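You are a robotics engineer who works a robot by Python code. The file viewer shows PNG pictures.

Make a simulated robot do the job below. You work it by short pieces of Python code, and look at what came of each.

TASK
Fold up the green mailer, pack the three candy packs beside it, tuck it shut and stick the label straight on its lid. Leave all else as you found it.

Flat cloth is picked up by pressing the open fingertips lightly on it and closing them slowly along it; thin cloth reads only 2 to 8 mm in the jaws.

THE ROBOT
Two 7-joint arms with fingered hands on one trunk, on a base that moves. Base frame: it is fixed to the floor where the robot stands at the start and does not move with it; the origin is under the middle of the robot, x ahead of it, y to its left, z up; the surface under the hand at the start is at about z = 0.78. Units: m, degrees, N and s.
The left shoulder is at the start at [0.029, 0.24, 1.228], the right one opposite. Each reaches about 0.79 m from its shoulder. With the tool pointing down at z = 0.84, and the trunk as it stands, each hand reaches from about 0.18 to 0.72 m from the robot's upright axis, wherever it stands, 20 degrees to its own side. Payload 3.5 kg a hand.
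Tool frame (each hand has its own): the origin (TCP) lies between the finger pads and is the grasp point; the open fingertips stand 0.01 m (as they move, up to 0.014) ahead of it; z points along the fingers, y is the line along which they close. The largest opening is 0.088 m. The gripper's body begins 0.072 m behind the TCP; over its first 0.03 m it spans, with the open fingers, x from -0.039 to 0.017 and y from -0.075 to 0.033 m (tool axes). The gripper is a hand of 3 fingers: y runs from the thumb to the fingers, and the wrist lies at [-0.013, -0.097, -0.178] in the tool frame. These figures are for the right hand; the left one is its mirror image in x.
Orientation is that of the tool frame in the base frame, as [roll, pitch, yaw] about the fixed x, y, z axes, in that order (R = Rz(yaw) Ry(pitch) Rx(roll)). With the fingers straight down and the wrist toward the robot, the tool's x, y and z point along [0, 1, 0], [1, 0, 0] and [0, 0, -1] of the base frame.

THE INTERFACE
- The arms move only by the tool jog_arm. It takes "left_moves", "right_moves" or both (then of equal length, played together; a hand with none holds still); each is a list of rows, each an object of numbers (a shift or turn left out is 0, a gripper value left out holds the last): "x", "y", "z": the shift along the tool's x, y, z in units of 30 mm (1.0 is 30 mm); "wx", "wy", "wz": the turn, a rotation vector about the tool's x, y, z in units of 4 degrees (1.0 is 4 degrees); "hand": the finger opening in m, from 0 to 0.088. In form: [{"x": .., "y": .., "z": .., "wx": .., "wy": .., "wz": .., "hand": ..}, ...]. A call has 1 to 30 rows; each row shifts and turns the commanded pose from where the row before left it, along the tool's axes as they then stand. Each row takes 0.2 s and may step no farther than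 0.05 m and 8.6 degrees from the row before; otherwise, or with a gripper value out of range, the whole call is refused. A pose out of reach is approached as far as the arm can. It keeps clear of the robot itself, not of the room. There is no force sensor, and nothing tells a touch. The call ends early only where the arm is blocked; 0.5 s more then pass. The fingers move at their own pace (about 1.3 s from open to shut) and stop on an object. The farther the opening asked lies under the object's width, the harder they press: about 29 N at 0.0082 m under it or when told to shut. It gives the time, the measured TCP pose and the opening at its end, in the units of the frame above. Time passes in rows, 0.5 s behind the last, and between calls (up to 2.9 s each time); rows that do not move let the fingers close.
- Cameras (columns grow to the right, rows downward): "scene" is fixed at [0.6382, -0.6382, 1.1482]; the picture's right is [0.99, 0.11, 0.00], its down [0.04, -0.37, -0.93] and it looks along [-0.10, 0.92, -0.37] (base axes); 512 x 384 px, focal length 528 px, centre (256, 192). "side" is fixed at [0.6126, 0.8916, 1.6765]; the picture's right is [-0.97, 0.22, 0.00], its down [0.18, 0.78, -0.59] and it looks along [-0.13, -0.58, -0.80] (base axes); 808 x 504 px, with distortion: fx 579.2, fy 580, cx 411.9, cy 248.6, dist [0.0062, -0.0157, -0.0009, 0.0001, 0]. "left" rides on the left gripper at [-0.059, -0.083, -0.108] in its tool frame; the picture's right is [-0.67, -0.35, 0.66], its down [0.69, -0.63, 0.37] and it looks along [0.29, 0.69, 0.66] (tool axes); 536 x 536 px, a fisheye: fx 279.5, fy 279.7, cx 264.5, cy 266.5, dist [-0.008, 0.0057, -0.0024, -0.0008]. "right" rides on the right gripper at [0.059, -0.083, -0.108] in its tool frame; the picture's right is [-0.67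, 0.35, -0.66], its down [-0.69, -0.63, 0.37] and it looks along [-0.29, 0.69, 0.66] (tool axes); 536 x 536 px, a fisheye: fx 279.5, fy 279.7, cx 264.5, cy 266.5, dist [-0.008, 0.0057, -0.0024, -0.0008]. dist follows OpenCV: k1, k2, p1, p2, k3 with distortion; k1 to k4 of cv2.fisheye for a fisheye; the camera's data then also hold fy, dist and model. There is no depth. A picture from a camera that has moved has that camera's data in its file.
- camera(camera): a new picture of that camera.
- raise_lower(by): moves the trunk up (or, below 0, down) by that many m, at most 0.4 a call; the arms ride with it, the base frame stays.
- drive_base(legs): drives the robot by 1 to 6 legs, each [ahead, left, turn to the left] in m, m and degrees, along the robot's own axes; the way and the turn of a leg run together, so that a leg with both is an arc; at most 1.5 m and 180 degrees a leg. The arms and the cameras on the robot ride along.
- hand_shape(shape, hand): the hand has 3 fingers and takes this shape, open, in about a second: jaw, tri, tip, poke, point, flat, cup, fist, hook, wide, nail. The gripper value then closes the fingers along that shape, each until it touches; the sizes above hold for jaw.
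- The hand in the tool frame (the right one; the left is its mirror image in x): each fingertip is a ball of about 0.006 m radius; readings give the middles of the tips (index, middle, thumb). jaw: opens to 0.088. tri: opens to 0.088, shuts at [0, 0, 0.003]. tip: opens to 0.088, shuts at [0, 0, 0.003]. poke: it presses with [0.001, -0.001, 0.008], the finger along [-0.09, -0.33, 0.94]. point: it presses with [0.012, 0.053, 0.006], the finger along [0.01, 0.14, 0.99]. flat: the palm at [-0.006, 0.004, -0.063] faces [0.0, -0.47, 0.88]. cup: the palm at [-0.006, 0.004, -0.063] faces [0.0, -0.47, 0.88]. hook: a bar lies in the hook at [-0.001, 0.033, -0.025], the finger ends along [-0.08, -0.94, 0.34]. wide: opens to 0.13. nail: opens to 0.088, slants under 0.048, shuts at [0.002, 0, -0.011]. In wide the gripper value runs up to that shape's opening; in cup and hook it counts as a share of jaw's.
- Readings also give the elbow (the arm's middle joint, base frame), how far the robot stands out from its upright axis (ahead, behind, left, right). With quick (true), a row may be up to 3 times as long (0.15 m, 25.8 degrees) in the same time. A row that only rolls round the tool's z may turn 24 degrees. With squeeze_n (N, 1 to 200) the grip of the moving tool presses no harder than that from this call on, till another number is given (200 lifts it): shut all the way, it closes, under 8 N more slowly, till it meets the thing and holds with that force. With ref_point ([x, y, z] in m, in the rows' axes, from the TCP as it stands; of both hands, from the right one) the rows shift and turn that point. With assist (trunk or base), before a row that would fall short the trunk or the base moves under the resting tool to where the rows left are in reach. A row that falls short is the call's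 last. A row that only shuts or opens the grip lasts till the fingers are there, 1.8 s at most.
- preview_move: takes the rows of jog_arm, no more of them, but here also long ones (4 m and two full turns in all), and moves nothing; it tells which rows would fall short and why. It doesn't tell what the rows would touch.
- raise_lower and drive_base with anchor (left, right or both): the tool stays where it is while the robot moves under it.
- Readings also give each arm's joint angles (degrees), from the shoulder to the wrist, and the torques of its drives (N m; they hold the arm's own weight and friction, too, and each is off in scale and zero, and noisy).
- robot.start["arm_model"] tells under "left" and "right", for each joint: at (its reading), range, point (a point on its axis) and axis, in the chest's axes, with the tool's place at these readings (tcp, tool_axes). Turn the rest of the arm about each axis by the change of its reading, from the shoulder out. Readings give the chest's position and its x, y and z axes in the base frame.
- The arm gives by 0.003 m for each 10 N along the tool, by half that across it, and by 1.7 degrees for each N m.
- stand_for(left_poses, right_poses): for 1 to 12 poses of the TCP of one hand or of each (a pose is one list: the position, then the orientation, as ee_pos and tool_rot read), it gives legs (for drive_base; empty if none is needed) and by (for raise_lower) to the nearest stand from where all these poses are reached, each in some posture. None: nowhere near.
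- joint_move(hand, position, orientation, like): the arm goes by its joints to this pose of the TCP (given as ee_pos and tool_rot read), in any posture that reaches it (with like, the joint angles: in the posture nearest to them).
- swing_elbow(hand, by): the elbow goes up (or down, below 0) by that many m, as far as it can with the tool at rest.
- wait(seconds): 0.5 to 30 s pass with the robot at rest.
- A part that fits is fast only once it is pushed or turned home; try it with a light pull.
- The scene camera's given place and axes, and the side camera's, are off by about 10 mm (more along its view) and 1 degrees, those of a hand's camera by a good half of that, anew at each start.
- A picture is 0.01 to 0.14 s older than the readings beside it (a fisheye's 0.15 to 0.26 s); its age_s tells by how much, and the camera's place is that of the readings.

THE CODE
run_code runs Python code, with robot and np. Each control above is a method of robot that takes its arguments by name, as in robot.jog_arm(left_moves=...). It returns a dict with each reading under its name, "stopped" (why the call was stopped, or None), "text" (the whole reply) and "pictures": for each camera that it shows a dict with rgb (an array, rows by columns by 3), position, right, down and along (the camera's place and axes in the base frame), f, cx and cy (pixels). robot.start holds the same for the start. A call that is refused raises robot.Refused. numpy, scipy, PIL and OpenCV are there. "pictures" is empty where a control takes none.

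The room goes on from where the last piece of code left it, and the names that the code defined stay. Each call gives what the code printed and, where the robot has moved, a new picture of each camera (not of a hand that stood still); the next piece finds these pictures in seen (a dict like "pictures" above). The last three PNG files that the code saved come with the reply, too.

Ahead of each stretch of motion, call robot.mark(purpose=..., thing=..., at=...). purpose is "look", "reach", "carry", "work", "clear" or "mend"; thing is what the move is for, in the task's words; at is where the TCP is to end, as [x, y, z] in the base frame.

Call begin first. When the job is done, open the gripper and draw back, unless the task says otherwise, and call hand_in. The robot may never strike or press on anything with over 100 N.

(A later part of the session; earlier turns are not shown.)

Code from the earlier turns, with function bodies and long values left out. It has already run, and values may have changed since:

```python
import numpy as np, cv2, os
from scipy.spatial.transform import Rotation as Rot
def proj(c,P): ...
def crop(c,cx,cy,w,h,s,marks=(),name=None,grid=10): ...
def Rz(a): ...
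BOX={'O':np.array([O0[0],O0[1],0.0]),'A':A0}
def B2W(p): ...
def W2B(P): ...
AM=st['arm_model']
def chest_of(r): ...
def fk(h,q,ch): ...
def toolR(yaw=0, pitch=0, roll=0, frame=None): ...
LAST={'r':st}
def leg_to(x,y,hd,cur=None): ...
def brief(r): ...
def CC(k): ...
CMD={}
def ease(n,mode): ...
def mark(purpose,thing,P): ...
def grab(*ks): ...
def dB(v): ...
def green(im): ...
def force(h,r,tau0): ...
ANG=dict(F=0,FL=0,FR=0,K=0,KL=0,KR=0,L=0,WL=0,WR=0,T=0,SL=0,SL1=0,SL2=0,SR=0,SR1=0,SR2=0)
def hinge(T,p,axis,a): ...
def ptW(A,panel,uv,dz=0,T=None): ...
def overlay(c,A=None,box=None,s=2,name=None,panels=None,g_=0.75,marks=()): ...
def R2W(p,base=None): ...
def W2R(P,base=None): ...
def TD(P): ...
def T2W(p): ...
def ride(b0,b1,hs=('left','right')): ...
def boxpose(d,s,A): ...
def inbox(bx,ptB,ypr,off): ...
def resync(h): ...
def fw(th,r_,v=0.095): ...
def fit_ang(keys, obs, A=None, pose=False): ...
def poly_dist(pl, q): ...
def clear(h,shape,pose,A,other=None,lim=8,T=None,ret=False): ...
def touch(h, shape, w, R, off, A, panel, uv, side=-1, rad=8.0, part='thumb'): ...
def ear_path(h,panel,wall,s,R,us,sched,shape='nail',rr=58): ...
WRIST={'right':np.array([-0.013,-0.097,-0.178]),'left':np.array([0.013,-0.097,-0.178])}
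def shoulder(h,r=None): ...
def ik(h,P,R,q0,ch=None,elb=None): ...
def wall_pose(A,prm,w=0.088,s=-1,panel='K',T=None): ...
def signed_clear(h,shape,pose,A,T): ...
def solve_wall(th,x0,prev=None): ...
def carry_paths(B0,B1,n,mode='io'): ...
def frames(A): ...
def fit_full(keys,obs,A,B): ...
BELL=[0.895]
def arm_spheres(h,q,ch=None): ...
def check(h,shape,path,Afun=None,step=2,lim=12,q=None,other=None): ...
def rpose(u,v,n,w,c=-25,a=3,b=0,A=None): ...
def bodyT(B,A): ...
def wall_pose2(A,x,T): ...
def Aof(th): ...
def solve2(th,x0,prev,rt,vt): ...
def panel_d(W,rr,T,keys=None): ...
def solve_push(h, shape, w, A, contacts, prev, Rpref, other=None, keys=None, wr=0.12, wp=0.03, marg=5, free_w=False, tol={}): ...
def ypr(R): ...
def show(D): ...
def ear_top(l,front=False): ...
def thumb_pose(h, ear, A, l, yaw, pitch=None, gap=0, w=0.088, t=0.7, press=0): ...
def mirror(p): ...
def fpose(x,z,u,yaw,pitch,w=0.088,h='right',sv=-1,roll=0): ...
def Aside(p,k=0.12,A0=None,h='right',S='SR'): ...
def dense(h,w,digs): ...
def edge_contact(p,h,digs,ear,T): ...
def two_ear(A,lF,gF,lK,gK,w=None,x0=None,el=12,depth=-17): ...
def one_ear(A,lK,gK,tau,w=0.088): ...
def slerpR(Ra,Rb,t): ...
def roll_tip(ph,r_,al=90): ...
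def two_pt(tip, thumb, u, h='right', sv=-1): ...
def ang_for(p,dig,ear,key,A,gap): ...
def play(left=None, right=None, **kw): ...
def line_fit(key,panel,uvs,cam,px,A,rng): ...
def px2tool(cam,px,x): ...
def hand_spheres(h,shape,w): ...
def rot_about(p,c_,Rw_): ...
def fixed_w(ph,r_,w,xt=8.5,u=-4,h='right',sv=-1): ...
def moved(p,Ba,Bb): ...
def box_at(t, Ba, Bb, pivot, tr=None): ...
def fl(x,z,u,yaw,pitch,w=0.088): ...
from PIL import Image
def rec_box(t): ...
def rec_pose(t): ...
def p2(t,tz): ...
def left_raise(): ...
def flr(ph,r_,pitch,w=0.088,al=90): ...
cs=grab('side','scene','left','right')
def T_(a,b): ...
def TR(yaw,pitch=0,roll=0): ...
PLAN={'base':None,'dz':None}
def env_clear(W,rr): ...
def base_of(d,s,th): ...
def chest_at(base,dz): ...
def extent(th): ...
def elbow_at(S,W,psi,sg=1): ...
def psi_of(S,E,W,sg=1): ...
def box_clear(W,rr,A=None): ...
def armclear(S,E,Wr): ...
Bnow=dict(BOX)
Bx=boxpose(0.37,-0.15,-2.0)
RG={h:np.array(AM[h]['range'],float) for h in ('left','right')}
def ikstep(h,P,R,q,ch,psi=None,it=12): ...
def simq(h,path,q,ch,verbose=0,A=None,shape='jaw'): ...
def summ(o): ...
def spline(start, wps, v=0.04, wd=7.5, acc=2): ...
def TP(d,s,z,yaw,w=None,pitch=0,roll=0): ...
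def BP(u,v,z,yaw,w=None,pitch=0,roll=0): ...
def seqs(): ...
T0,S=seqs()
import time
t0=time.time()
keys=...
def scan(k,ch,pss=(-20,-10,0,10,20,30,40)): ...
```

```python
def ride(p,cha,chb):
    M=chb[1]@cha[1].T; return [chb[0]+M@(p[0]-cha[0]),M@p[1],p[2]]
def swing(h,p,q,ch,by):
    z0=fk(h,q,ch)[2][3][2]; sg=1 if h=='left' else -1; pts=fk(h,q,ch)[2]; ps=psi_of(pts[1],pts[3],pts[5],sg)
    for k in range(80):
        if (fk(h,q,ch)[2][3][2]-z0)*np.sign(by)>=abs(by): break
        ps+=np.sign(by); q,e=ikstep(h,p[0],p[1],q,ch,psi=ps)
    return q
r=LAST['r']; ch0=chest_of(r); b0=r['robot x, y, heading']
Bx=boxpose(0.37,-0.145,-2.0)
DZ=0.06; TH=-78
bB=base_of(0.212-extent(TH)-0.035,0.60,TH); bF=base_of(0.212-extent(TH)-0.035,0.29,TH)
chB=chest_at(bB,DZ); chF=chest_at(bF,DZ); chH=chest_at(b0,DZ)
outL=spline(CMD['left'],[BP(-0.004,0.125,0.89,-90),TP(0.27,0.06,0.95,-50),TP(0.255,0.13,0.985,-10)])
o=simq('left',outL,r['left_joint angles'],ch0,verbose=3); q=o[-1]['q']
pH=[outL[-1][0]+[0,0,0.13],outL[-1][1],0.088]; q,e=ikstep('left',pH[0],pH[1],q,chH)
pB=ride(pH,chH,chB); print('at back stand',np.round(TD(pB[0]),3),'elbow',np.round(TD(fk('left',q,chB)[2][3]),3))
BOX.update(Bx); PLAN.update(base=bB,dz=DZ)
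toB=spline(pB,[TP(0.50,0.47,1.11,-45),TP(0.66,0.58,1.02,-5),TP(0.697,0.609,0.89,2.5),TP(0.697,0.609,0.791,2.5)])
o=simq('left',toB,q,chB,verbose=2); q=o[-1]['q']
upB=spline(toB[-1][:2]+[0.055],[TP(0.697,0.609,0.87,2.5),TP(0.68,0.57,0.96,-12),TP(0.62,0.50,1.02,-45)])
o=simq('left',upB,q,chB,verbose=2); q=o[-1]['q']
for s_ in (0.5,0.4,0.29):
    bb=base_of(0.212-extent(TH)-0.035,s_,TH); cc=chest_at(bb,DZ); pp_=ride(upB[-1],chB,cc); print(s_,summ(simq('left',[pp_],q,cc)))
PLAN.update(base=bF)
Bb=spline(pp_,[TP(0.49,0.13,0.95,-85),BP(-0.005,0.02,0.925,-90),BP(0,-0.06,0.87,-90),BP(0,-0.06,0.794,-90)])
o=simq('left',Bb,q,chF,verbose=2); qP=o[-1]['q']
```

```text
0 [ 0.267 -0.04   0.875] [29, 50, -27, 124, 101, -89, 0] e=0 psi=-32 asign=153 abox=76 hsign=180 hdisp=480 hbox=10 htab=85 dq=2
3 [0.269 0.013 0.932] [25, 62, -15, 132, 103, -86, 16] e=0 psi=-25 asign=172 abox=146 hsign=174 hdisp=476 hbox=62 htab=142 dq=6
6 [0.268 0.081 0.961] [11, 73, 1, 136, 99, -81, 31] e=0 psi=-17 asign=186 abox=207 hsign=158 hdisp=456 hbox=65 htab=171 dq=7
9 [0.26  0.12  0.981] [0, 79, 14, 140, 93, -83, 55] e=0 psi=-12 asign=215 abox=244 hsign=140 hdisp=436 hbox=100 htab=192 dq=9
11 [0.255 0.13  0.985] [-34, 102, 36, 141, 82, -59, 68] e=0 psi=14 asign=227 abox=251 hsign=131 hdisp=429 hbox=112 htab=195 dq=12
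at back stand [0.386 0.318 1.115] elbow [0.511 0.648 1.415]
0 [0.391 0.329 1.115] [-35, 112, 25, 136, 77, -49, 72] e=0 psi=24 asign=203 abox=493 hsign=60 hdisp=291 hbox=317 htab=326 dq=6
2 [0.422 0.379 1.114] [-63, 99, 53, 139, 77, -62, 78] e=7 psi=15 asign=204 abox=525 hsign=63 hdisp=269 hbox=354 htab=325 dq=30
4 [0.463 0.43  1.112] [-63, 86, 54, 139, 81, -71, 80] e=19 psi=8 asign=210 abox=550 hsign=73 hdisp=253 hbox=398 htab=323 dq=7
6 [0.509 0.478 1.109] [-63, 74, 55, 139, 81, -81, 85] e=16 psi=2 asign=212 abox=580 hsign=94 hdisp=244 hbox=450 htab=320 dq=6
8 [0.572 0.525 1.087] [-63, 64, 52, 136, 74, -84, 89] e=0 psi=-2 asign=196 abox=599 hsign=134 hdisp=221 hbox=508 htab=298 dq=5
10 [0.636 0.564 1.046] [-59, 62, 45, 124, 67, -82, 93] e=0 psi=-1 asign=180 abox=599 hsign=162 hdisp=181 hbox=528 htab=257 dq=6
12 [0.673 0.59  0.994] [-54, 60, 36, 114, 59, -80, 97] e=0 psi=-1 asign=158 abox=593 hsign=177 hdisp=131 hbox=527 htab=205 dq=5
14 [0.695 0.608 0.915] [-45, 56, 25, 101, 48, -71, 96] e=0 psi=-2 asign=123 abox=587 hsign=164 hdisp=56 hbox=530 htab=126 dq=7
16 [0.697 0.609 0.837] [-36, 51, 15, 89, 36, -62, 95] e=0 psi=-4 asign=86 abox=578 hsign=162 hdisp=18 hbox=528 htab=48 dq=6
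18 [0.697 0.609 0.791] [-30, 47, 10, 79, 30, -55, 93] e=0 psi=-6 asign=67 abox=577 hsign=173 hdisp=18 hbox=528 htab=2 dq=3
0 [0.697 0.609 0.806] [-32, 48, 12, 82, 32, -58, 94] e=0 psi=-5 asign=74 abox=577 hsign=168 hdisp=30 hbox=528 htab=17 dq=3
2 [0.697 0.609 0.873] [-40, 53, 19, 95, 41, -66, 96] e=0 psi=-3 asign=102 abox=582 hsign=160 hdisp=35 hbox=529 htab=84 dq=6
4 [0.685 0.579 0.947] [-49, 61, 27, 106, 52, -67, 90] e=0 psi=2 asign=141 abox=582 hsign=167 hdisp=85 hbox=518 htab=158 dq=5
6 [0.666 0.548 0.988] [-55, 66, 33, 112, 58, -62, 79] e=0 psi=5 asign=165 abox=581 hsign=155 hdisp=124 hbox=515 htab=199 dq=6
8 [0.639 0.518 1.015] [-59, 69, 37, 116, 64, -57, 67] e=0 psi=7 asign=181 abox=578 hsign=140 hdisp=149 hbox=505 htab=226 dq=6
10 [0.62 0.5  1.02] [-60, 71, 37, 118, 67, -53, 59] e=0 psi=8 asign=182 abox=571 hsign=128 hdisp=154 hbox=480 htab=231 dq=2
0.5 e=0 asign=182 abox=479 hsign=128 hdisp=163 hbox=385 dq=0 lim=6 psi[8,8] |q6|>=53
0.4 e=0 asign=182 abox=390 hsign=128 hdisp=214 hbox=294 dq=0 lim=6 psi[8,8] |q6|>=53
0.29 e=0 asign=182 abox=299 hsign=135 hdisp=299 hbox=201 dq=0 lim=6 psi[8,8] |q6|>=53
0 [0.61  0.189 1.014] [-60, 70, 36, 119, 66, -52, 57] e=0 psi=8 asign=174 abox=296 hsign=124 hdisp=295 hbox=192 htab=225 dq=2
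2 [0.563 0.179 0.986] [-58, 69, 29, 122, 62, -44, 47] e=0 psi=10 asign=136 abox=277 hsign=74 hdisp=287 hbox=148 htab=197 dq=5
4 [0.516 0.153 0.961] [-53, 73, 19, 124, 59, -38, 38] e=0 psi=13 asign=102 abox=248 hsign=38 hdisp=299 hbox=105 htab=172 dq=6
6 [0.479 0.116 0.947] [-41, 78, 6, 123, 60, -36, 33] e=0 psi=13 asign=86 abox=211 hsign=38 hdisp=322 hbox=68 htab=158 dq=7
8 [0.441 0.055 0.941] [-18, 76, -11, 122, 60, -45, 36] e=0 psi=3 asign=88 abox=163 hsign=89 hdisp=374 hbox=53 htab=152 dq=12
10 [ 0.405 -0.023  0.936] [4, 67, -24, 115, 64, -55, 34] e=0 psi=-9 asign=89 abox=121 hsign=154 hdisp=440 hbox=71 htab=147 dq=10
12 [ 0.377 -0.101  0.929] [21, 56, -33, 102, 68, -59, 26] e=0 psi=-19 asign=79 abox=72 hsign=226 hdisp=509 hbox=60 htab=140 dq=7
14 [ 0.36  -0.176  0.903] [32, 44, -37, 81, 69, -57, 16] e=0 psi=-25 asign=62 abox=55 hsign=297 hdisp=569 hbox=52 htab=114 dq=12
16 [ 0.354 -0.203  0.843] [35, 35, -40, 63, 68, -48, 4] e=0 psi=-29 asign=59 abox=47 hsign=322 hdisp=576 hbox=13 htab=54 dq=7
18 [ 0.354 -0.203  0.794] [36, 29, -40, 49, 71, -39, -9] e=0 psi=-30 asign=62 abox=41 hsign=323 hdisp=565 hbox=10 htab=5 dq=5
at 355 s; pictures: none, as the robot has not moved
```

```python
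def arc(ba,bb,n=10):
    a,l,t=leg_to(bb[0],bb[1],bb[2],cur=ba); out=[]
    for f in np.linspace(0,1,n+1)[1:]:
        th=np.radians(t*f); M=np.eye(2) if abs(th)<1e-5 else np.array([[np.sin(th),-(1-np.cos(th))],[1-np.cos(th),np.sin(th)]])/th
        D=Rz(ba[2])[:2,:2]@M@np.array([a,l])*f; out.append([ba[0]+D[0],ba[1]+D[1],ba[2]+t*f])
    return out
def drive_sim(bases,dz,arms,cha):
    for bb in bases:
        cc=chest_at(bb,dz); PLAN.update(base=bb,dz=dz); td=TD([bb[0],bb[1],0]); s=f'  d{td[0]:.3f} s{td[1]:.3f} th{bb[2]-13:.0f} gap{(0.212-td[0]-extent(bb[2]-13))*1000:.0f}'
        for h,(p,q) in arms.items():
            p2=ride(p,cha,cc); o=simq(h,[p2],q,cc)[0]; s+=f" | {h[0]} {np.round(TD(p2[0]),2)} as={o['asign']:.0f} ab={o['abox']:.0f} hs={o['hsign']:.0f} hb={o['hbox']:.0f} hd={o['hdisp']:.0f}"
        print(s)
BOX.update(Bnow); PLAN.update(base=None,dz=None)
DZ=0.055; TH=-75
bF=base_of(0.212-extent(TH)-0.035,0.295,TH); bB=base_of(0.212-extent(TH)-0.035,0.58,TH)
chB=chest_at(bB,DZ); chF=chest_at(bF,DZ); chH=chest_at(b0,DZ)
outL=spline(CMD['left'],[BP(-0.004,0.125,0.888,-90),TP(0.27,0.03,0.895,-55),TP(0.275,0.09,0.885,-20)])
o=simq('left',outL,r['left_joint angles'],ch0,verbose=4); q=o[-1]['q']
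pH=[outL[-1][0]+[0,0,0.125],outL[-1][1],0.088]; q,e=ikstep('left',pH[0],pH[1],q,chH)
print('elbow',TD(fk('left',q,chH)[2][3]))
q=swing('left',pH,q,chH,0.17); print('swung',np.round(q),TD(fk('left',q,chH)[2][3]))
BOX.update(Bx)
drive_sim(arc(b0,bF,6),DZ,{'left':(pH,q)},chH)
pF=ride(pH,chH,chF); PLAN.update(base=bF,dz=DZ)
RR=-14
S={}
S['toR']=spline(pF,[TP(0.44,0.06,0.98,-92),TP(0.53,0.20,0.93,-89,roll=RR*.7),TP(0.532,0.287,0.86,-89,roll=RR),TP(0.532,0.287,0.791,-89,roll=RR)])
S['Rbox']=spline(S['toR'][-1][:2]+[0.057],[TP(0.535,0.28,0.86,-89,roll=RR),TP(0.50,0.14,0.92,-94,roll=RR*.7),BP(-0.005,0.03,0.925,-90),BP(0,-0.06,0.87,-90),BP(0,-0.06,0.794,-90)])
for k,p in S.items():
    print(k); o=simq('left',p,q,chF,verbose=2); q=o[-1]['q']
PLAN.update(base=None,dz=None); BOX.update(Bnow)
```

```text
0 [ 0.267 -0.04   0.876] [29, 50, -26, 124, 101, -89, 0] e=0 psi=-32 asign=154 abox=77 hsign=180 hdisp=480 hbox=11 htab=86 dq=2
4 [0.27  0.027 0.895] [17, 60, -14, 131, 93, -83, 16] e=0 psi=-26 asign=163 abox=135 hsign=159 hdisp=456 hbox=53 htab=105 dq=4
8 [0.274 0.079 0.889] [6, 61, -7, 135, 77, -82, 42] e=0 psi=-24 asign=170 abox=168 hsign=144 hdisp=439 hbox=58 htab=100 dq=7
10 [0.275 0.09  0.885] [5, 60, -6, 136, 72, -85, 50] e=0 psi=-25 asign=174 abox=171 hsign=143 hdisp=435 hbox=61 htab=95 dq=3
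elbow [-0.0348  0.3045  1.1242]
swung [ 44.  89. -66. 132.  56. -49.  68.] [0.0186 0.3398 1.297 ]
  d-0.132 s-0.104 th-13 gap143 | l [0.3  0.08 1.01] as=199 ab=331 hs=165 hb=157 hd=463
  d-0.143 s-0.017 th-25 gap145 | l [0.32 0.08 1.01] as=174 ab=308 hs=144 hb=153 hd=453
  d-0.135 s0.071 th-38 gap134 | l [0.33 0.06 1.01] as=152 ab=283 hs=135 hb=141 hd=447
  d-0.108 s0.154 th-50 gap111 | l [0.35 0.04 1.01] as=140 ab=255 hs=134 hb=130 hd=446
  d-0.064 s0.230 th-63 gap78 | l [0.36 0.03 1.01] as=140 ab=225 hs=147 hb=124 hd=453
  d-0.005 s0.295 th-75 gap35 | l [0.36 0.   1.01] as=157 ab=194 hs=164 hb=124 hd=466
toR
0 [0.375 0.011 1.005] [42, 91, -66, 131, 55, -46, 67] e=0 psi=18 asign=152 abox=191 hsign=156 hdisp=454 hbox=112 htab=216 dq=3
2 [0.431 0.051 0.984] [34, 100, -68, 128, 48, -30, 62] e=0 psi=29 asign=126 abox=193 hsign=104 hdisp=396 hbox=64 htab=195 dq=9
4 [0.482 0.11  0.963] [24, 108, -71, 121, 37, -7, 59] e=0 psi=44 asign=113 abox=212 hsign=54 hdisp=326 hbox=53 htab=173 dq=12
6 [0.523 0.178 0.94 ] [14, 110, -74, 112, 39, 16, 45] e=0 psi=59 asign=137 abox=262 hsign=64 hdisp=252 hbox=119 htab=150 dq=11
8 [0.534 0.252 0.902] [6, 107, -81, 104, 39, 33, 31] e=0 psi=73 asign=146 abox=321 hsign=81 hdisp=170 hbox=196 htab=111 dq=9
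10 [0.532 0.287 0.841] [3, 96, -84, 92, 37, 41, 27] e=0 psi=79 asign=137 abox=346 hsign=105 hdisp=117 hbox=238 htab=50 dq=6
12 [0.532 0.287 0.791] [3, 87, -84, 81, 36, 41, 27] e=0 psi=79 asign=126 abox=345 hsign=90 hdisp=89 hbox=253 htab=-0 dq=4
Rbox
0 [0.533 0.286 0.809] [3, 90, -84, 85, 36, 41, 27] e=0 psi=79 asign=132 abox=345 hsign=92 hdisp=100 hbox=252 htab=18 dq=4
2 [0.534 0.275 0.87 ] [5, 101, -83, 97, 36, 39, 29] e=0 psi=77 asign=144 abox=337 hsign=95 hdisp=146 hbox=228 htab=79 dq=5
4 [0.516 0.204 0.908] [13, 106, -79, 107, 34, 24, 41] e=0 psi=63 asign=134 abox=272 hsign=67 hdisp=226 hbox=152 htab=117 dq=9
6 [0.494 0.121 0.921] [34, 102, -87, 110, 11, 9, 74] e=0 psi=49 asign=119 abox=196 hsign=56 hdisp=302 hbox=68 htab=130 dq=18
8 [0.458 0.049 0.923] [65, 92, -113, 110, 0, -2, 94] e=0 psi=45 asign=124 abox=135 hsign=94 hdisp=365 hbox=34 htab=133 dq=14
10 [ 0.414 -0.022  0.924] [79, 78, -123, 107, 8, -10, 98] e=0 psi=44 asign=156 abox=101 hsign=158 hdisp=431 hbox=57 htab=135 dq=7
12 [ 0.379 -0.093  0.925] [86, 64, -127, 99, 15, -11, 99] e=0 psi=47 asign=205 abox=69 hsign=219 hdisp=499 hbox=57 htab=136 dq=7
14 [ 0.361 -0.173  0.905] [86, 47, -130, 79, 19, -3, 100] e=0 psi=53 asign=217 abox=55 hsign=294 hdisp=566 hbox=52 htab=116 dq=13
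16 [ 0.354 -0.203  0.845] [77, 35, -129, 58, 18, 5, 99] e=0 psi=54 asign=187 abox=47 hsign=322 hdisp=576 hbox=13 htab=56 dq=7
18 [ 0.354 -0.203  0.794] [68, 28, -127, 42, 16, 11, 96] e=0 psi=53 asign=155 abox=41 hsign=323 hdisp=565 hbox=10 htab=5 dq=6
at 355 s; pictures: none, as the robot has not moved
```

```python
BOX.update(Bx); PLAN.update(base=bF,dz=DZ)
keys['R-']=TP(0.532,0.287,0.791,-89,roll=-14); print(scan('R-',chF,(-10,0,10,20,30)))
BOX.update(Bnow); PLAN.update(base=None,dz=None)
o=simq('left',outL,r['left_joint angles'],ch0); qH,e=ikstep('left',pH[0],pH[1],o[-1]['q'],chH)
BOX.update(Bx); PLAN.update(base=bF,dz=DZ)
def mkS():
    S={}
    S['toR']=spline(pF,[TP(0.45,0.06,0.96,-92),TP(0.535,0.20,0.91,-89,roll=RR*.7),TP(0.532,0.287,0.85,-89,roll=RR),TP(0.532,0.287,0.791,-89,roll=RR)])
    S['Rbox']=spline(S['toR'][-1][:2]+[0.057],[TP(0.535,0.28,0.85,-89,roll=RR),TP(0.50,0.14,0.90,-94,roll=RR*.7),BP(-0.005,0.06,0.915,-90),BP(0,-0.06,0.87,-90),BP(0,-0.06,0.794,-90)])
    S['toB1']=spline(S['Rbox'][-1][:2]+[0.066],[BP(0,-0.055,0.865,-90),BP(-0.005,0.04,0.905,-88),TP(0.52,0.14,0.92,-70),TP(0.67,0.27,0.93,-15)])
    return S
S=mkS()
for by in (0.04,0.07,0.09,0.11,0.13):
    q=swing('left',pH,qH,chH,by); print('by',by,np.round(q))
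    for k,p in S.items():
        o=simq('left',p,q,chF); q=o[-1]['q']; print('   ',k,summ(o),f"psi_end={o[-1]['psi']:.0f}",np.round(q).astype(int).tolist())
PLAN.update(base=None,dz=None); BOX.update(Bnow)
```

```text
R- 0.483: -10:(-6 q1=-34 q2=41 q6=-66) 0:(18 q1=-36 q2=47 q6=-58) 10:(42 q1=-37 q2=53 q6=-50) 20:(62 q1=-37 q2=59 q6=-44) 30:(81 q1=-36 q2=65 q6=-38)
by 0.04 [  9.  67. -19. 130.  70. -75.  51.]
    toR e=0 asign=36 abox=178 hsign=48 hdisp=89 hbox=39 dq=18 lim=15 psi[-14,17] |q6|>=31 psi_end=7 [-37, 51, 6, 80, 127, -52, -56]
    Rbox e=0 asign=48 abox=41 hsign=57 hdisp=100 hbox=10 dq=13 lim=20 psi[-32,14] |q6|>=33 psi_end=-32 [41, 25, -41, 42, 76, -39, -16]
    toB1 e=0 asign=48 abox=43 hsign=44 hdisp=200 hbox=8 dq=13 lim=17 psi[-30,16] |q6|>=37 psi_end=7 [-46, 67, 20, 105, 49, -60, 89]
by 0.07 [ 13.  73. -25. 130.  68. -69.  54.]
    toR e=0 asign=52 abox=178 hsign=48 hdisp=89 hbox=39 dq=29 lim=15 psi[-7,37] |q6|>=9 psi_end=15 [-37, 56, 1, 80, 134, -47, -61]
    Rbox e=0 asign=64 abox=41 hsign=57 hdisp=100 hbox=10 dq=16 lim=19 psi[-24,25] |q6|>=21 psi_end=-24 [43, 27, -49, 42, 80, -36, -14]
    toB1 e=0 asign=69 abox=43 hsign=44 hdisp=200 hbox=8 dq=13 lim=10 psi[-22,30] |q6|>=31 psi_end=27 [-54, 82, 13, 105, 45, -49, 104]
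by 0.09 [ 16.  77. -31. 130.  66. -65.  56.]
    toR e=0 asign=105 abox=178 hsign=48 hdisp=89 hbox=39 dq=47 lim=15 psi[-2,88] |q6|>=2 psi_end=88 [17, 86, -104, 81, 45, 47, 19]
    Rbox e=0 asign=112 abox=41 hsign=57 hdisp=100 hbox=10 dq=25 lim=30 psi[17,87] |q6|>=2 psi_end=17 [56, 32, -90, 43, 113, -19, -19]
    toB1 e=0 asign=72 abox=43 hsign=44 hdisp=200 hbox=8 dq=31 lim=21 psi[23,65] |q6|>=8 psi_end=65 [9, 111, -75, 108, 20, -35, 149]
by 0.11 [ 21.  81. -37. 131.  64. -61.  59.]
    toR e=0 asign=105 abox=178 hsign=48 hdisp=89 hbox=39 dq=28 lim=15 psi[4,84] |q6|>=1 psi_end=84 [12, 87, -97, 81, 42, 45, 22]
    Rbox e=0 asign=112 abox=41 hsign=57 hdisp=100 hbox=10 dq=14 lim=3 psi[33,84] |q6|>=2 psi_end=71 [72, 24, -144, 42, 56, 16, 69]
    toB1 e=0 asign=72 abox=43 hsign=44 hdisp=200 hbox=8 dq=16 lim=7 psi[27,67] |q6|>=3 psi_end=65 [14, 111, -80, 108, 20, -35, 149]
by 0.13 [ 26.  84. -44. 131.  63. -57.  61.]
    toR e=0 asign=105 abox=178 hsign=48 hdisp=89 hbox=39 dq=17 lim=14 psi[8,81] |q6|>=1 psi_end=81 [7, 87, -90, 81, 38, 43, 25]
    Rbox e=0 asign=112 abox=41 hsign=57 hdisp=100 hbox=10 dq=13 lim=7 psi[36,81] |q6|>=2 psi_end=67 [71, 25, -140, 42, 50, 14, 73]
    toB1 e=0 asign=72 abox=43 hsign=44 hdisp=200 hbox=8 dq=13 lim=9 psi[28,65] |q6|>=2 psi_end=65 [18, 111, -84, 108, 20, -35, 149]
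at 355 s; pictures: none, as the robot has not moved
```

```python
BOX.update(Bnow)
pc=BP(0.064,0.06,0.826,65,0.0,10,-25); print(clear('right','jaw',pc,ANG,lim=40))
piv=[0.0,-0.18]
appR=spline(CMD['right'],[BP(0.002,-0.02,0.805,84,0.0),BP(0.03,0.025,0.826,73,0.0,6,-15),pc],acc=1)
n=8; ts=ease(n,'io'); Bs=[box_at(t,Bnow,Bx,piv) for t in ts]
pushR=[moved(pc,Bnow,B) for B in Bs]
o=simq('right',appR,r['right_joint angles'],ch0); print(summ(o)); q=o[-1]['q']
check('right','jaw',appR,step=1,other=lambda i:('left','wide',outL[min(i,len(outL)-1)]))
for B,p in zip(Bs,pushR):
    BOX.update(B); o=simq('right',[p],q,ch0); q=o[-1]['q']; print(np.round(TD(p[0]),3),np.round(q),summ(o),'| L',round(box_clear(outL[-1][0]+hand_spheres('left','jaw',0.088)[1]@outL[-1][1].T,hand_spheres('left','jaw',0.088)[2])))
BOX.update(Bnow); print(len(appR),len(outL))
```

```text
B:thumb0=32 F:cam=17 K:middle0=1 L:middle1=5 KL:index2=25 WL:middle1=25 SL:index2=27 SL1:index2=22 SL2:index2=21 table:thumb0=35
e=0 asign=417 abox=47 hsign=313 hdisp=560 hbox=3 dq=12 lim=31 psi[-64,-48] |q6|>=70
0 [40, 22, -40, 99, 89, -91, -12]   
1 [38, 21, -40, 103, 80, -88, -10]   
2 [37, 18, -40, 105, 71, -84, -8]   
3 [35, 14, -41, 105, 60, -79, -8]   
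4 [35, 11, -42, 103, 48, -74, -8]   
5 [35, 8, -43, 100, 41, -70, -7]  K:middle0=1 L:middle1=5 
5 [35, 8, -43, 100, 41, -70, -7]  K:middle0=1 L:middle1=5 
[ 0.354 -0.091  0.826] [ 35.   7. -42.  99.  39. -70.  -7.] e=0 asign=413 abox=47 hsign=311 hdisp=557 hbox=3 dq=2 lim=30 psi[-64,-64] |q6|>=70 | L 57
[ 0.366 -0.09   0.826] [ 36.   5. -41.  96.  36. -70.  -5.] e=0 asign=407 abox=47 hsign=310 hdisp=553 hbox=3 dq=3 lim=28 psi[-65,-65] |q6|>=70 | L 73
[ 0.381 -0.091  0.826] [ 37.   3. -40.  93.  33. -70.  -3.] e=0 asign=400 abox=47 hsign=310 hdisp=549 hbox=3 dq=3 lim=26 psi[-67,-67] |q6|>=70 | L 93
[ 0.398 -0.092  0.826] [ 38.   2. -38.  90.  30. -69.  -0.] e=0 asign=393 abox=48 hsign=312 hdisp=545 hbox=3 dq=3 lim=25 psi[-68,-68] |q6|>=69 | L 90
[ 0.414 -0.095  0.826] [ 39.   0. -37.  87.  26. -69.   2.] e=0 asign=387 abox=49 hsign=316 hdisp=542 hbox=3 dq=3 lim=23 psi[-69,-69] |q6|>=69 | L 85
[ 0.428 -0.098  0.826] [ 40.  -1. -35.  84.  23. -69.   5.] e=0 asign=382 abox=50 hsign=321 hdisp=540 hbox=3 dq=3 lim=22 psi[-70,-70] |q6|>=69 | L 78
[ 0.44  -0.101  0.826] [ 41.  -2. -34.  82.  21. -69.   7.] e=0 asign=379 abox=52 hsign=326 hdisp=540 hbox=3 dq=2 lim=21 psi[-71,-71] |q6|>=69 | L 73
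[ 0.447 -0.104  0.826] [ 42.  -3. -34.  80.  19. -68.   8.] e=0 asign=377 abox=53 hsign=328 hdisp=540 hbox=3 dq=2 lim=20 psi[-71,-71] |q6|>=68 | L 71
6 11
at 355 s; pictures: none, as the robot has not moved
```

```python
pc=BP(0.064,0.056,0.826,65,0.0,10,-25)
appR=spline(CMD['right'],[BP(0.002,-0.02,0.805,84,0.0),BP(0.03,0.023,0.826,73,0.0,6,-15),pc],acc=1)
pushR=[moved(pc,Bnow,B) for B in Bs]
outL=spline(CMD['left'],[BP(-0.004,0.125,0.888,-90,0.0),TP(0.27,0.03,0.895,-55,0.04),TP(0.275,0.09,0.885,-20,0.088)])
mark('carry','green mailer',pushR[-1][0])
r=play(left=outL,right=appR+pushR,squeeze_n=200)
cs=grab('side','left','scene','right')
BOX.update(Bx)
PB=['B','F','K','L','T','WL','WR','SL','SR']
overlay(cs['side'],ANG,box=(300,0,520,220),s=5,name='/tmp/o1.png',panels=PB); overlay(cs['scene'],ANG,box=(0,20,340,384),s=3,name='/tmp/o2.png',panels=PB); overlay(cs['left'],ANG,name='/tmp/o3.png',panels=PB)
```

```text
t 358.3 stopped None base [-0.0577, -0.2051, 12.7]
  left B [0.0272 0.2509 0.8851] [-179.5, -0.2, 83.0] w 0.0856 wide q [4.8, 59.8, -5.6, 137.4, 72.1, -87.3, 51.2] elb [-0.2287  0.5244  0.9985]
  right B [0.1604 0.0298 0.8241] [170.4, 25.1, 153.4] w 0.0001 jaw q [48.3, 6.9, -46.3, 82.9, 25.3, -69.1, 22.8] elb [-0.1682 -0.2211  0.9362]
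  err left [1.3 0.  0.1] [ 0.5  0.2 -0. ] tipsB [[0.0668, 0.2215, 0.8828], [0.0752, 0.2343, 0.8814], [-0.017, 0.2762, 0.8834]]
  err right [-0.8  2.6 -1.9] [ 0.2 -0.  -0.4] tipsB [[0.156, 0.0312, 0.8192], [0.1663, 0.0233, 0.8262], [0.1623, 0.029, 0.8256]]
at 358 s; pictures: scene, right, left, side, o1.png, o2.png, o3.png
```

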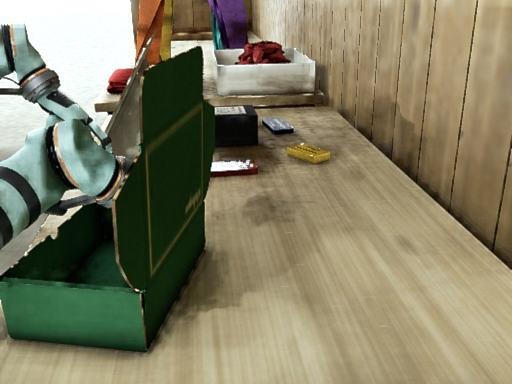

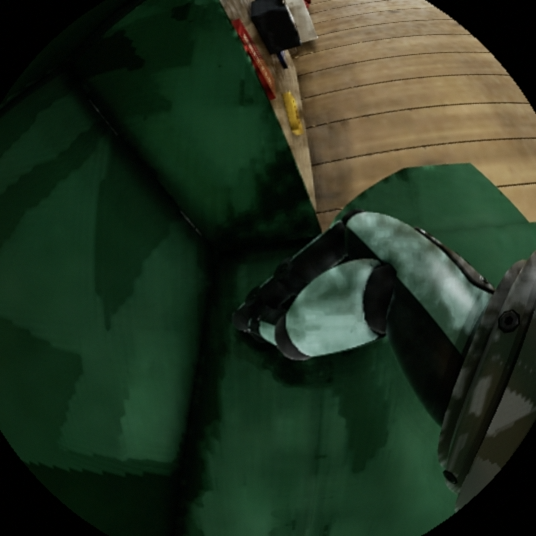

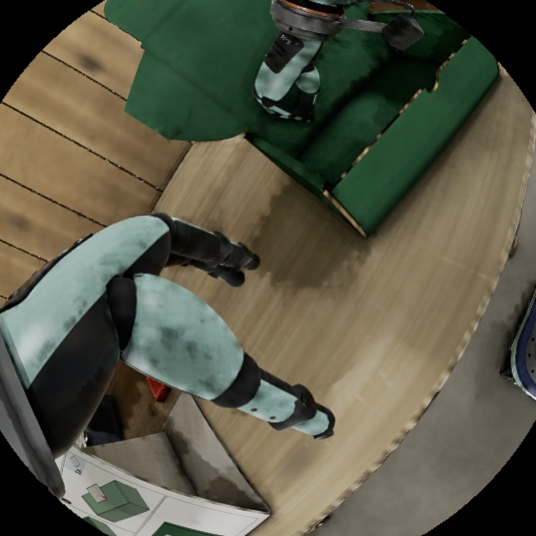

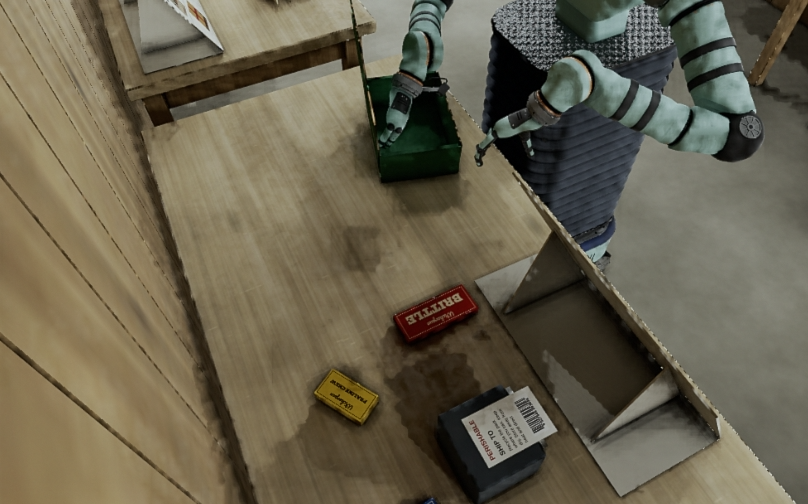

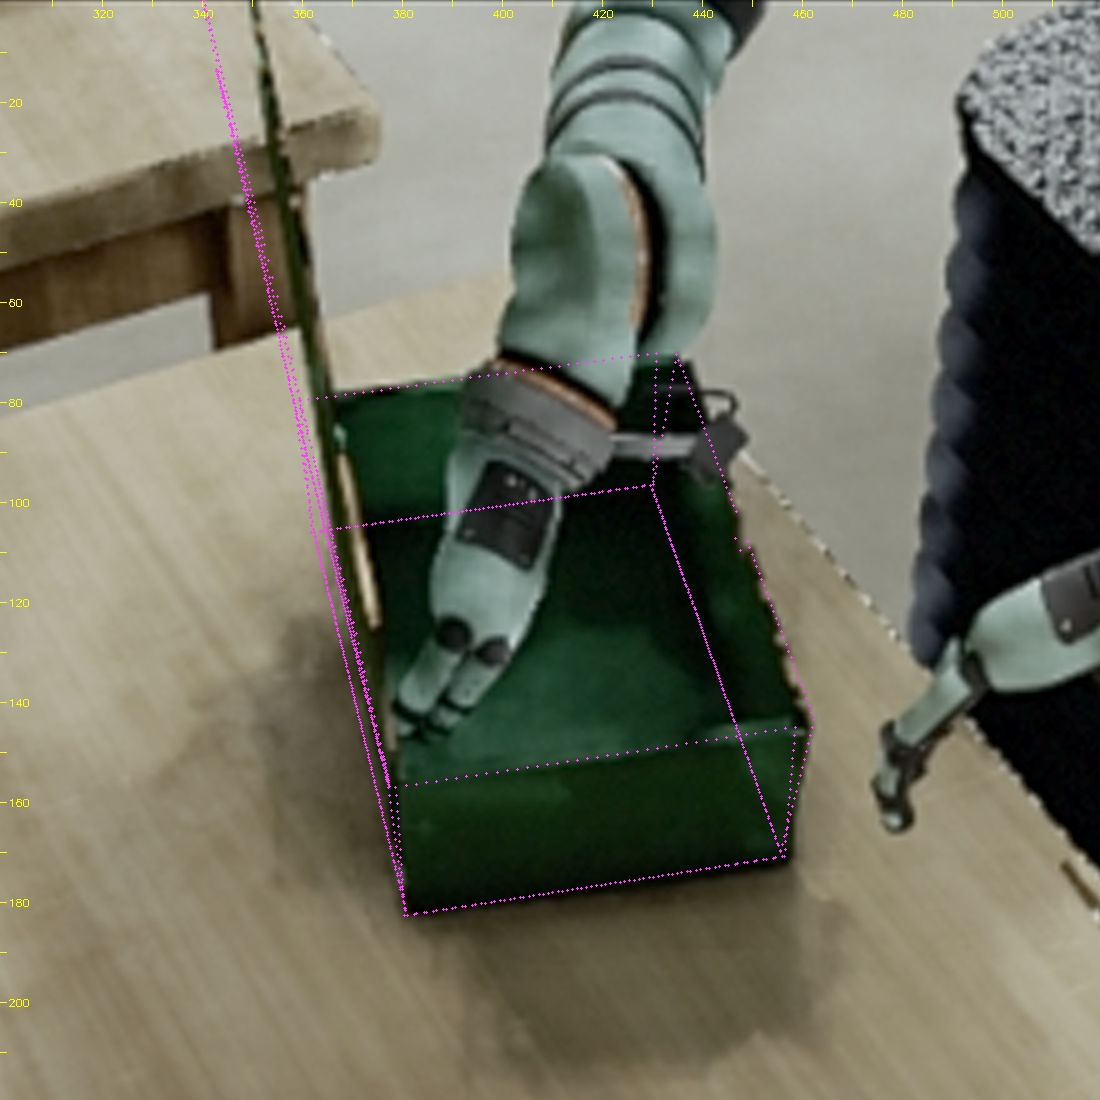

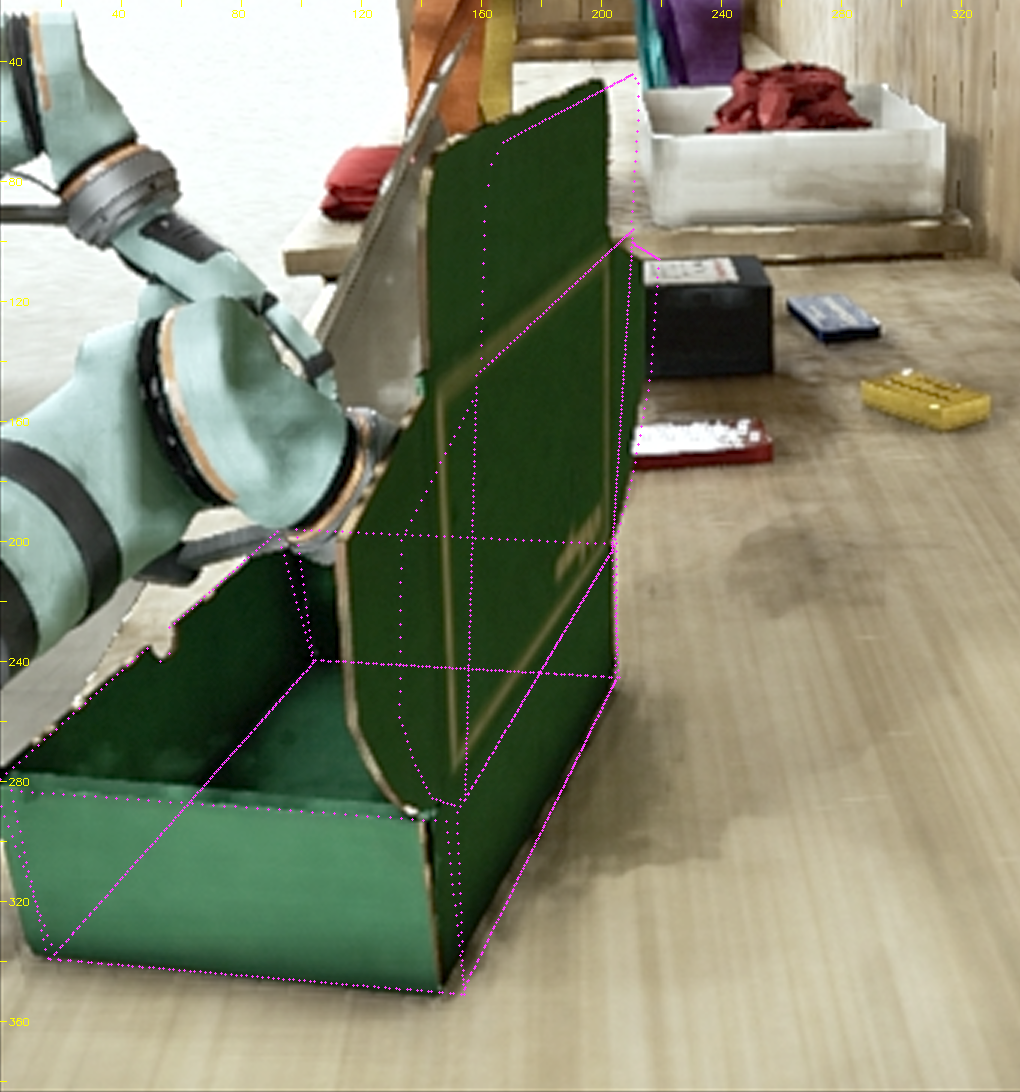

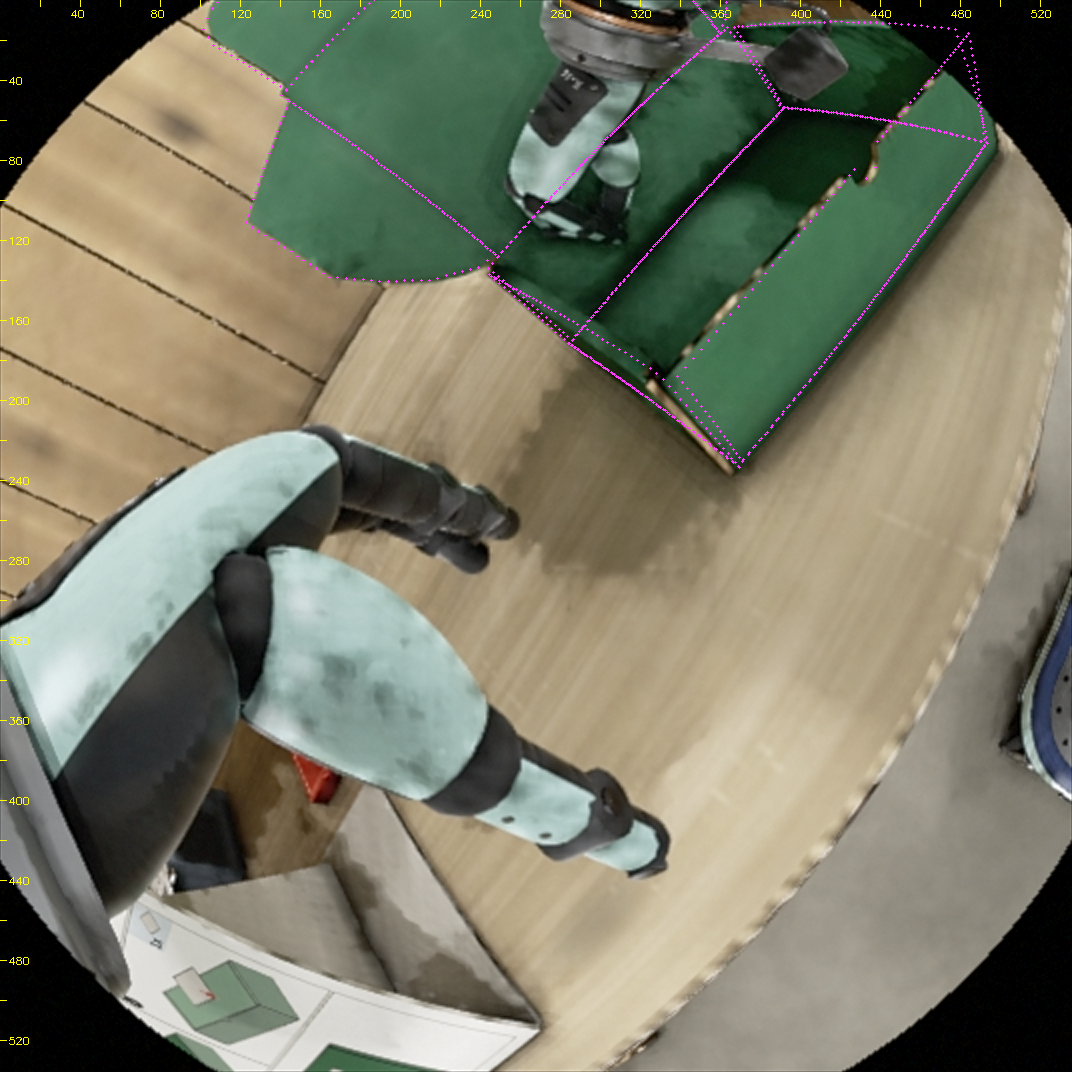

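```python
cs=grab('side','left','scene','right')
obs=[(cs['side'],'B',(81,125),(381,182.5)),(cs['side'],'B',(-81,125),(457,172)),(cs['side'],'F',(-155.5,122),(461,145)),(cs['side'],'K',(157,122),(378,156.5)),(cs['side'],'F',(-155.5,-122),(436.5,72)),
(cs['scene'],'B',(82,-126),(147,351)),(cs['scene'],'B',(-82,-126),(10,337.5)),(cs['scene'],'B',(82,126),(205,246)),(cs['scene'],'K',(157,-122),(144,290)),(cs['scene'],'WR',(286,-180),(113,200)),(cs['scene'],'T',(384,105),(200,46)),
(cs['left'],'B',(-82,126),(366,237)),(cs['left'],'K',(157,124),(244,134)),(cs['left'],'WL',(286,180),(124,112)),(cs['left'],'F',(-155.5,122),(329,192))]
A2_,Bm2=fit_full(['L','F','K'],obs,ANG,dict(BOX)); BOX.update(Bm2); ANG.update(A2_)
def signview(c,res=0.0005,name=None):
    a=np.arange(0.68,0.255,-res); b=np.arange(0.30,0,-res); Sg,Bg=np.meshgrid(a,b); e=np.array([0.145,0.262])/0.2994
    P=np.c_[0.243+Bg.ravel()*e[0],Sg.ravel(),0.783+Bg.ravel()*e[1]]@Rz(13).T
    uv=proj(c,P).reshape(Sg.shape+(2,)).astype(np.float32); im=cv2.remap(c['rgb'],uv[...,0],uv[...,1],cv2.INTER_CUBIC)
    if name: Image.fromarray(im).save(name)
    return im
signview(cs['left'],name='/tmp/a.png')
Image.fromarray(crop(cs['left'],140,490,180,100,7)).save('/tmp/b.png')
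```

```text
{'L': 0.12, 'F': 86.141, 'K': 87.122} [ 0.3662 -0.1418  0.    ] -3.8 [ 0.2 -0.1 -0.2  0.3  0.1  0.  -0.7 -1.3  0.3 -0.6 -0.6  0.2  0.6 -0.9  0.5 -0.8 -0.   0.2 -0.3 -1.7  0.7 -2.9 -0.3  1.1 -0.7  0.7 -1.8 -1.4  1.2
 -1.8]
at 358 s; pictures: a.png, b.png
```

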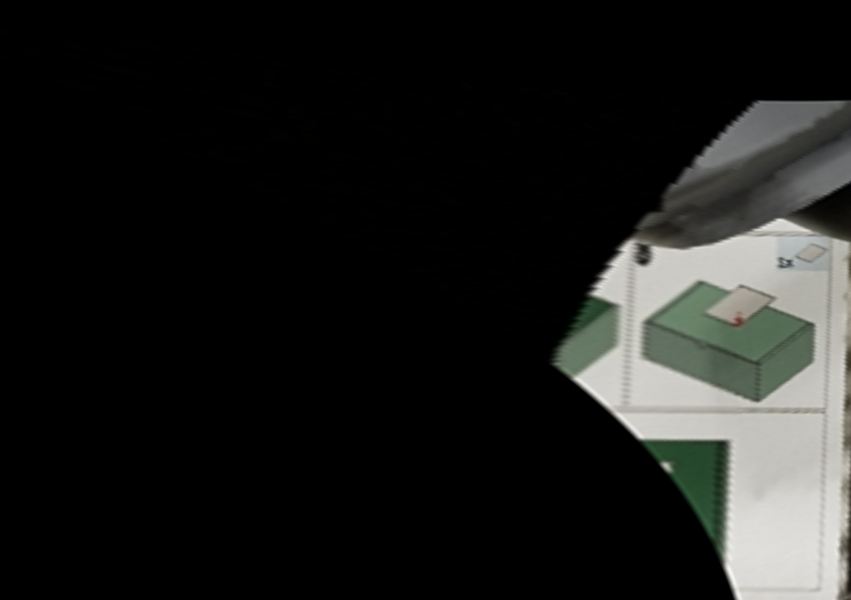

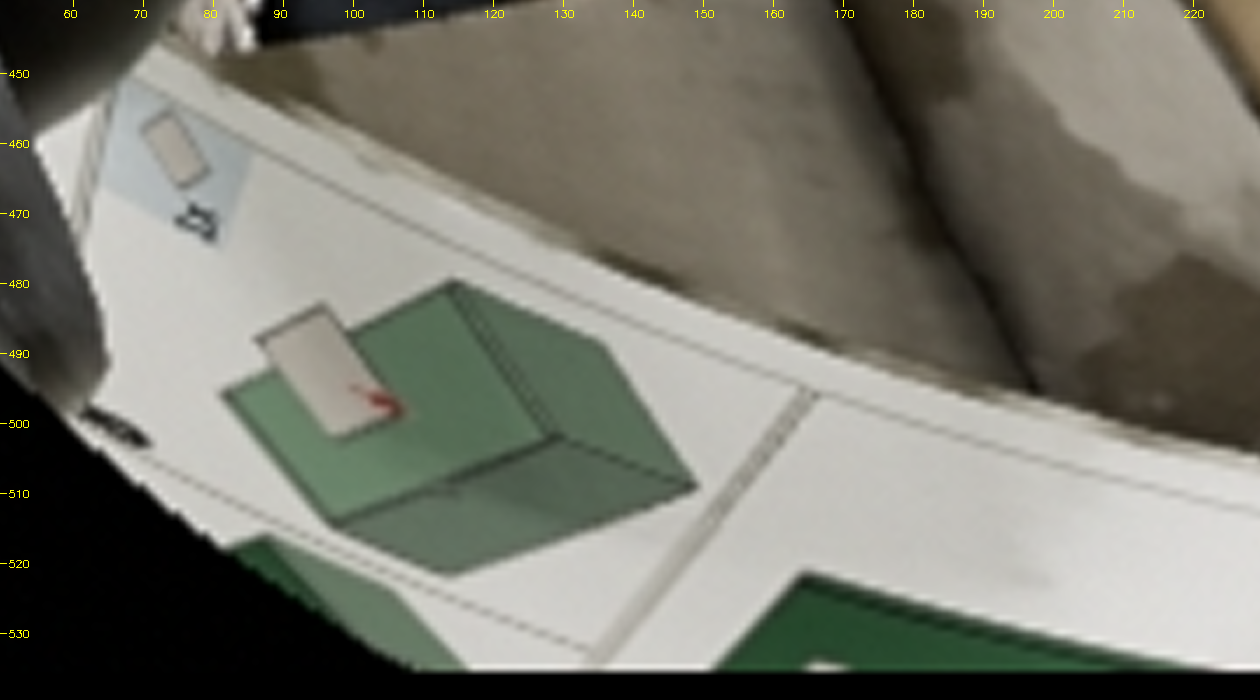

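```python
Bx=dict(BOX); r=LAST['r']; ch0=chest_of(r); b0=r['robot x, y, heading']
print(W2B(CMD['right'][0]),ypr(CMD['right'][1]))
outR=spline(CMD['right'],[BP(0.035,0.045,0.845,66,0.0,9,-19),BP(-0.01,0.01,0.90,70,0.03,8,-8),TP(0.27,-0.25,0.915,60,0.088,8,0)])
o=simq('right',outR,r['right_joint angles'],ch0,verbose=2); qR=o[-1]['q']
pHR=[outR[-1][0]+[0,0,0.125],outR[-1][1],0.088]; qR,e=ikstep('right',pHR[0],pHR[1],qR,chH)
pH=[CMD['left'][0]+[0,0,0.125],CMD['left'][1],0.088]; qH,e=ikstep('left',pH[0],pH[1],r['left_joint angles'],chH)
q=swing('left',pH,qH,chH,0.055); print(np.round(qH),np.round(q),TD(fk('left',q,chH)[2][3]))
drive_sim(arc(b0,bF,6),DZ,{'left':(pH,q),'right':(pHR,qR)},chH); PLAN.update(base=None,dz=None)
print(leg_to(*bF))
```

```text
[0.0668 0.056  0.826 ] [67, 10, -25]
0 [ 0.434 -0.107  0.832] [47, 7, -45, 86, 27, -72, 24] e=0 psi=-54 asign=384 abox=68 hsign=331 hdisp=547 hbox=12 htab=42 dq=3
2 [ 0.384 -0.116  0.877] [43, 8, -39, 101, 42, -89, 28] e=0 psi=-60 asign=415 abox=101 hsign=335 hdisp=571 hbox=57 htab=86 dq=10
4 [ 0.338 -0.147  0.906] [39, 11, -34, 114, 57, -101, 32] e=0 psi=-63 asign=468 abox=120 hsign=363 hdisp=612 hbox=62 htab=113 dq=6
6 [ 0.294 -0.205  0.914] [32, 20, -28, 127, 71, -105, 32] e=0 psi=-61 asign=541 abox=148 hsign=417 hdisp=670 hbox=44 htab=120 dq=7
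8 [ 0.27  -0.25   0.915] [26, 27, -22, 134, 80, -105, 30] e=0 psi=-57 asign=593 abox=160 hsign=455 hdisp=713 hbox=65 htab=120 dq=3
[  5.  57. -11. 130.  72. -86.  47.] [ 10.  70. -22. 130.  69. -73.  52.] [-0.023   0.3295  1.178 ]
  d-0.132 s-0.104 th-13 gap143 | l [0.3  0.08 1.01] as=199 ab=317 hs=165 hb=156 hd=463 | r [ 0.22 -0.25  1.04] as=621 ab=273 hs=471 hb=170 hd=751
  d-0.143 s-0.017 th-25 gap145 | l [0.32 0.08 1.01] as=169 ab=296 hs=144 hb=149 hd=453 | r [ 0.17 -0.23  1.04] as=620 ab=331 hs=475 hb=186 hd=760
  d-0.135 s0.071 th-38 gap134 | l [0.33 0.06 1.01] as=134 ab=271 hs=135 hb=133 hd=447 | r [ 0.12 -0.21  1.04] as=611 ab=375 hs=472 hb=200 hd=763
  d-0.108 s0.154 th-50 gap111 | l [0.35 0.04 1.01] as=90 ab=243 hs=134 hb=121 hd=446 | r [ 0.08 -0.17  1.04] as=595 ab=404 hs=463 hb=221 hd=758
  d-0.064 s0.230 th-63 gap78 | l [0.36 0.03 1.01] as=88 ab=214 hs=147 hb=114 hd=453 | r [ 0.05 -0.13  1.04] as=571 ab=436 hs=448 hb=246 hd=745
  d-0.005 s0.295 th-75 gap35 | l [0.36 0.   1.01] as=110 ab=184 hs=164 hb=112 hd=466 | r [ 0.03 -0.08  1.04] as=541 ab=465 hs=429 hb=269 hd=726
[-0.23332869638058937, 0.473929628696268, -74.7]
at 358 s; pictures: none, as the robot has not moved
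```

```python
mark('clear','green mailer',outR[-1][0])
r=play(right=outR,quiet=True)
mark('reach','red candy pack',T2W([0.532,0.287,0.791]))
r=robot.hand_shape(shape='jaw',hand='left'); CMD['left'][2]=0.088
r=robot.raise_lower(by=0.125); LAST['r']=r; print(r['chest position'],r['chest axes'],r['trunk travel left (down, up)'],TD(r['left_elbow']))
r=robot.swing_elbow(hand='left',by=0.055); LAST['r']=r; brief(r); print(TD(r['left_elbow']),TD(r['left_ee_pos']),TD(r['right_ee_pos']))
BELL[0]=1.02
```

```text
[-0.0793, -0.2073, 1.2834] [[0.9753, 0.2194, -0.027], [-0.2195, 0.9756, -0.0005], [0.0263, 0.0064, 0.9996]] [-0.359, 0.095] [-0.0142  0.3392  1.2022]
t 365.4 stopped None base [-0.0576, -0.2051, 12.7]
  left B [-0.1523  0.1955  1.0104] [-179.8, -0.4, 83.0] w 0.0855 jaw q [25.9, 83.7, -42.7, 132.3, 62.3, -59.0, 62.6] elb [-0.4839  0.3625  1.2532]
  right B [-0.0615 -0.1297  1.0389] [172.2, 0.0, 163.0] w 0.081 jaw q [44.8, 53.4, -51.9, 127.8, 73.1, -65.1, 35.1] elb [-0.1012 -0.537   1.1688]
[0.0073 0.3448 1.2532] [0.2767 0.0893 1.0104] [ 0.2699 -0.2483  1.0389]
at 366 s; pictures: scene, right, left, side
```

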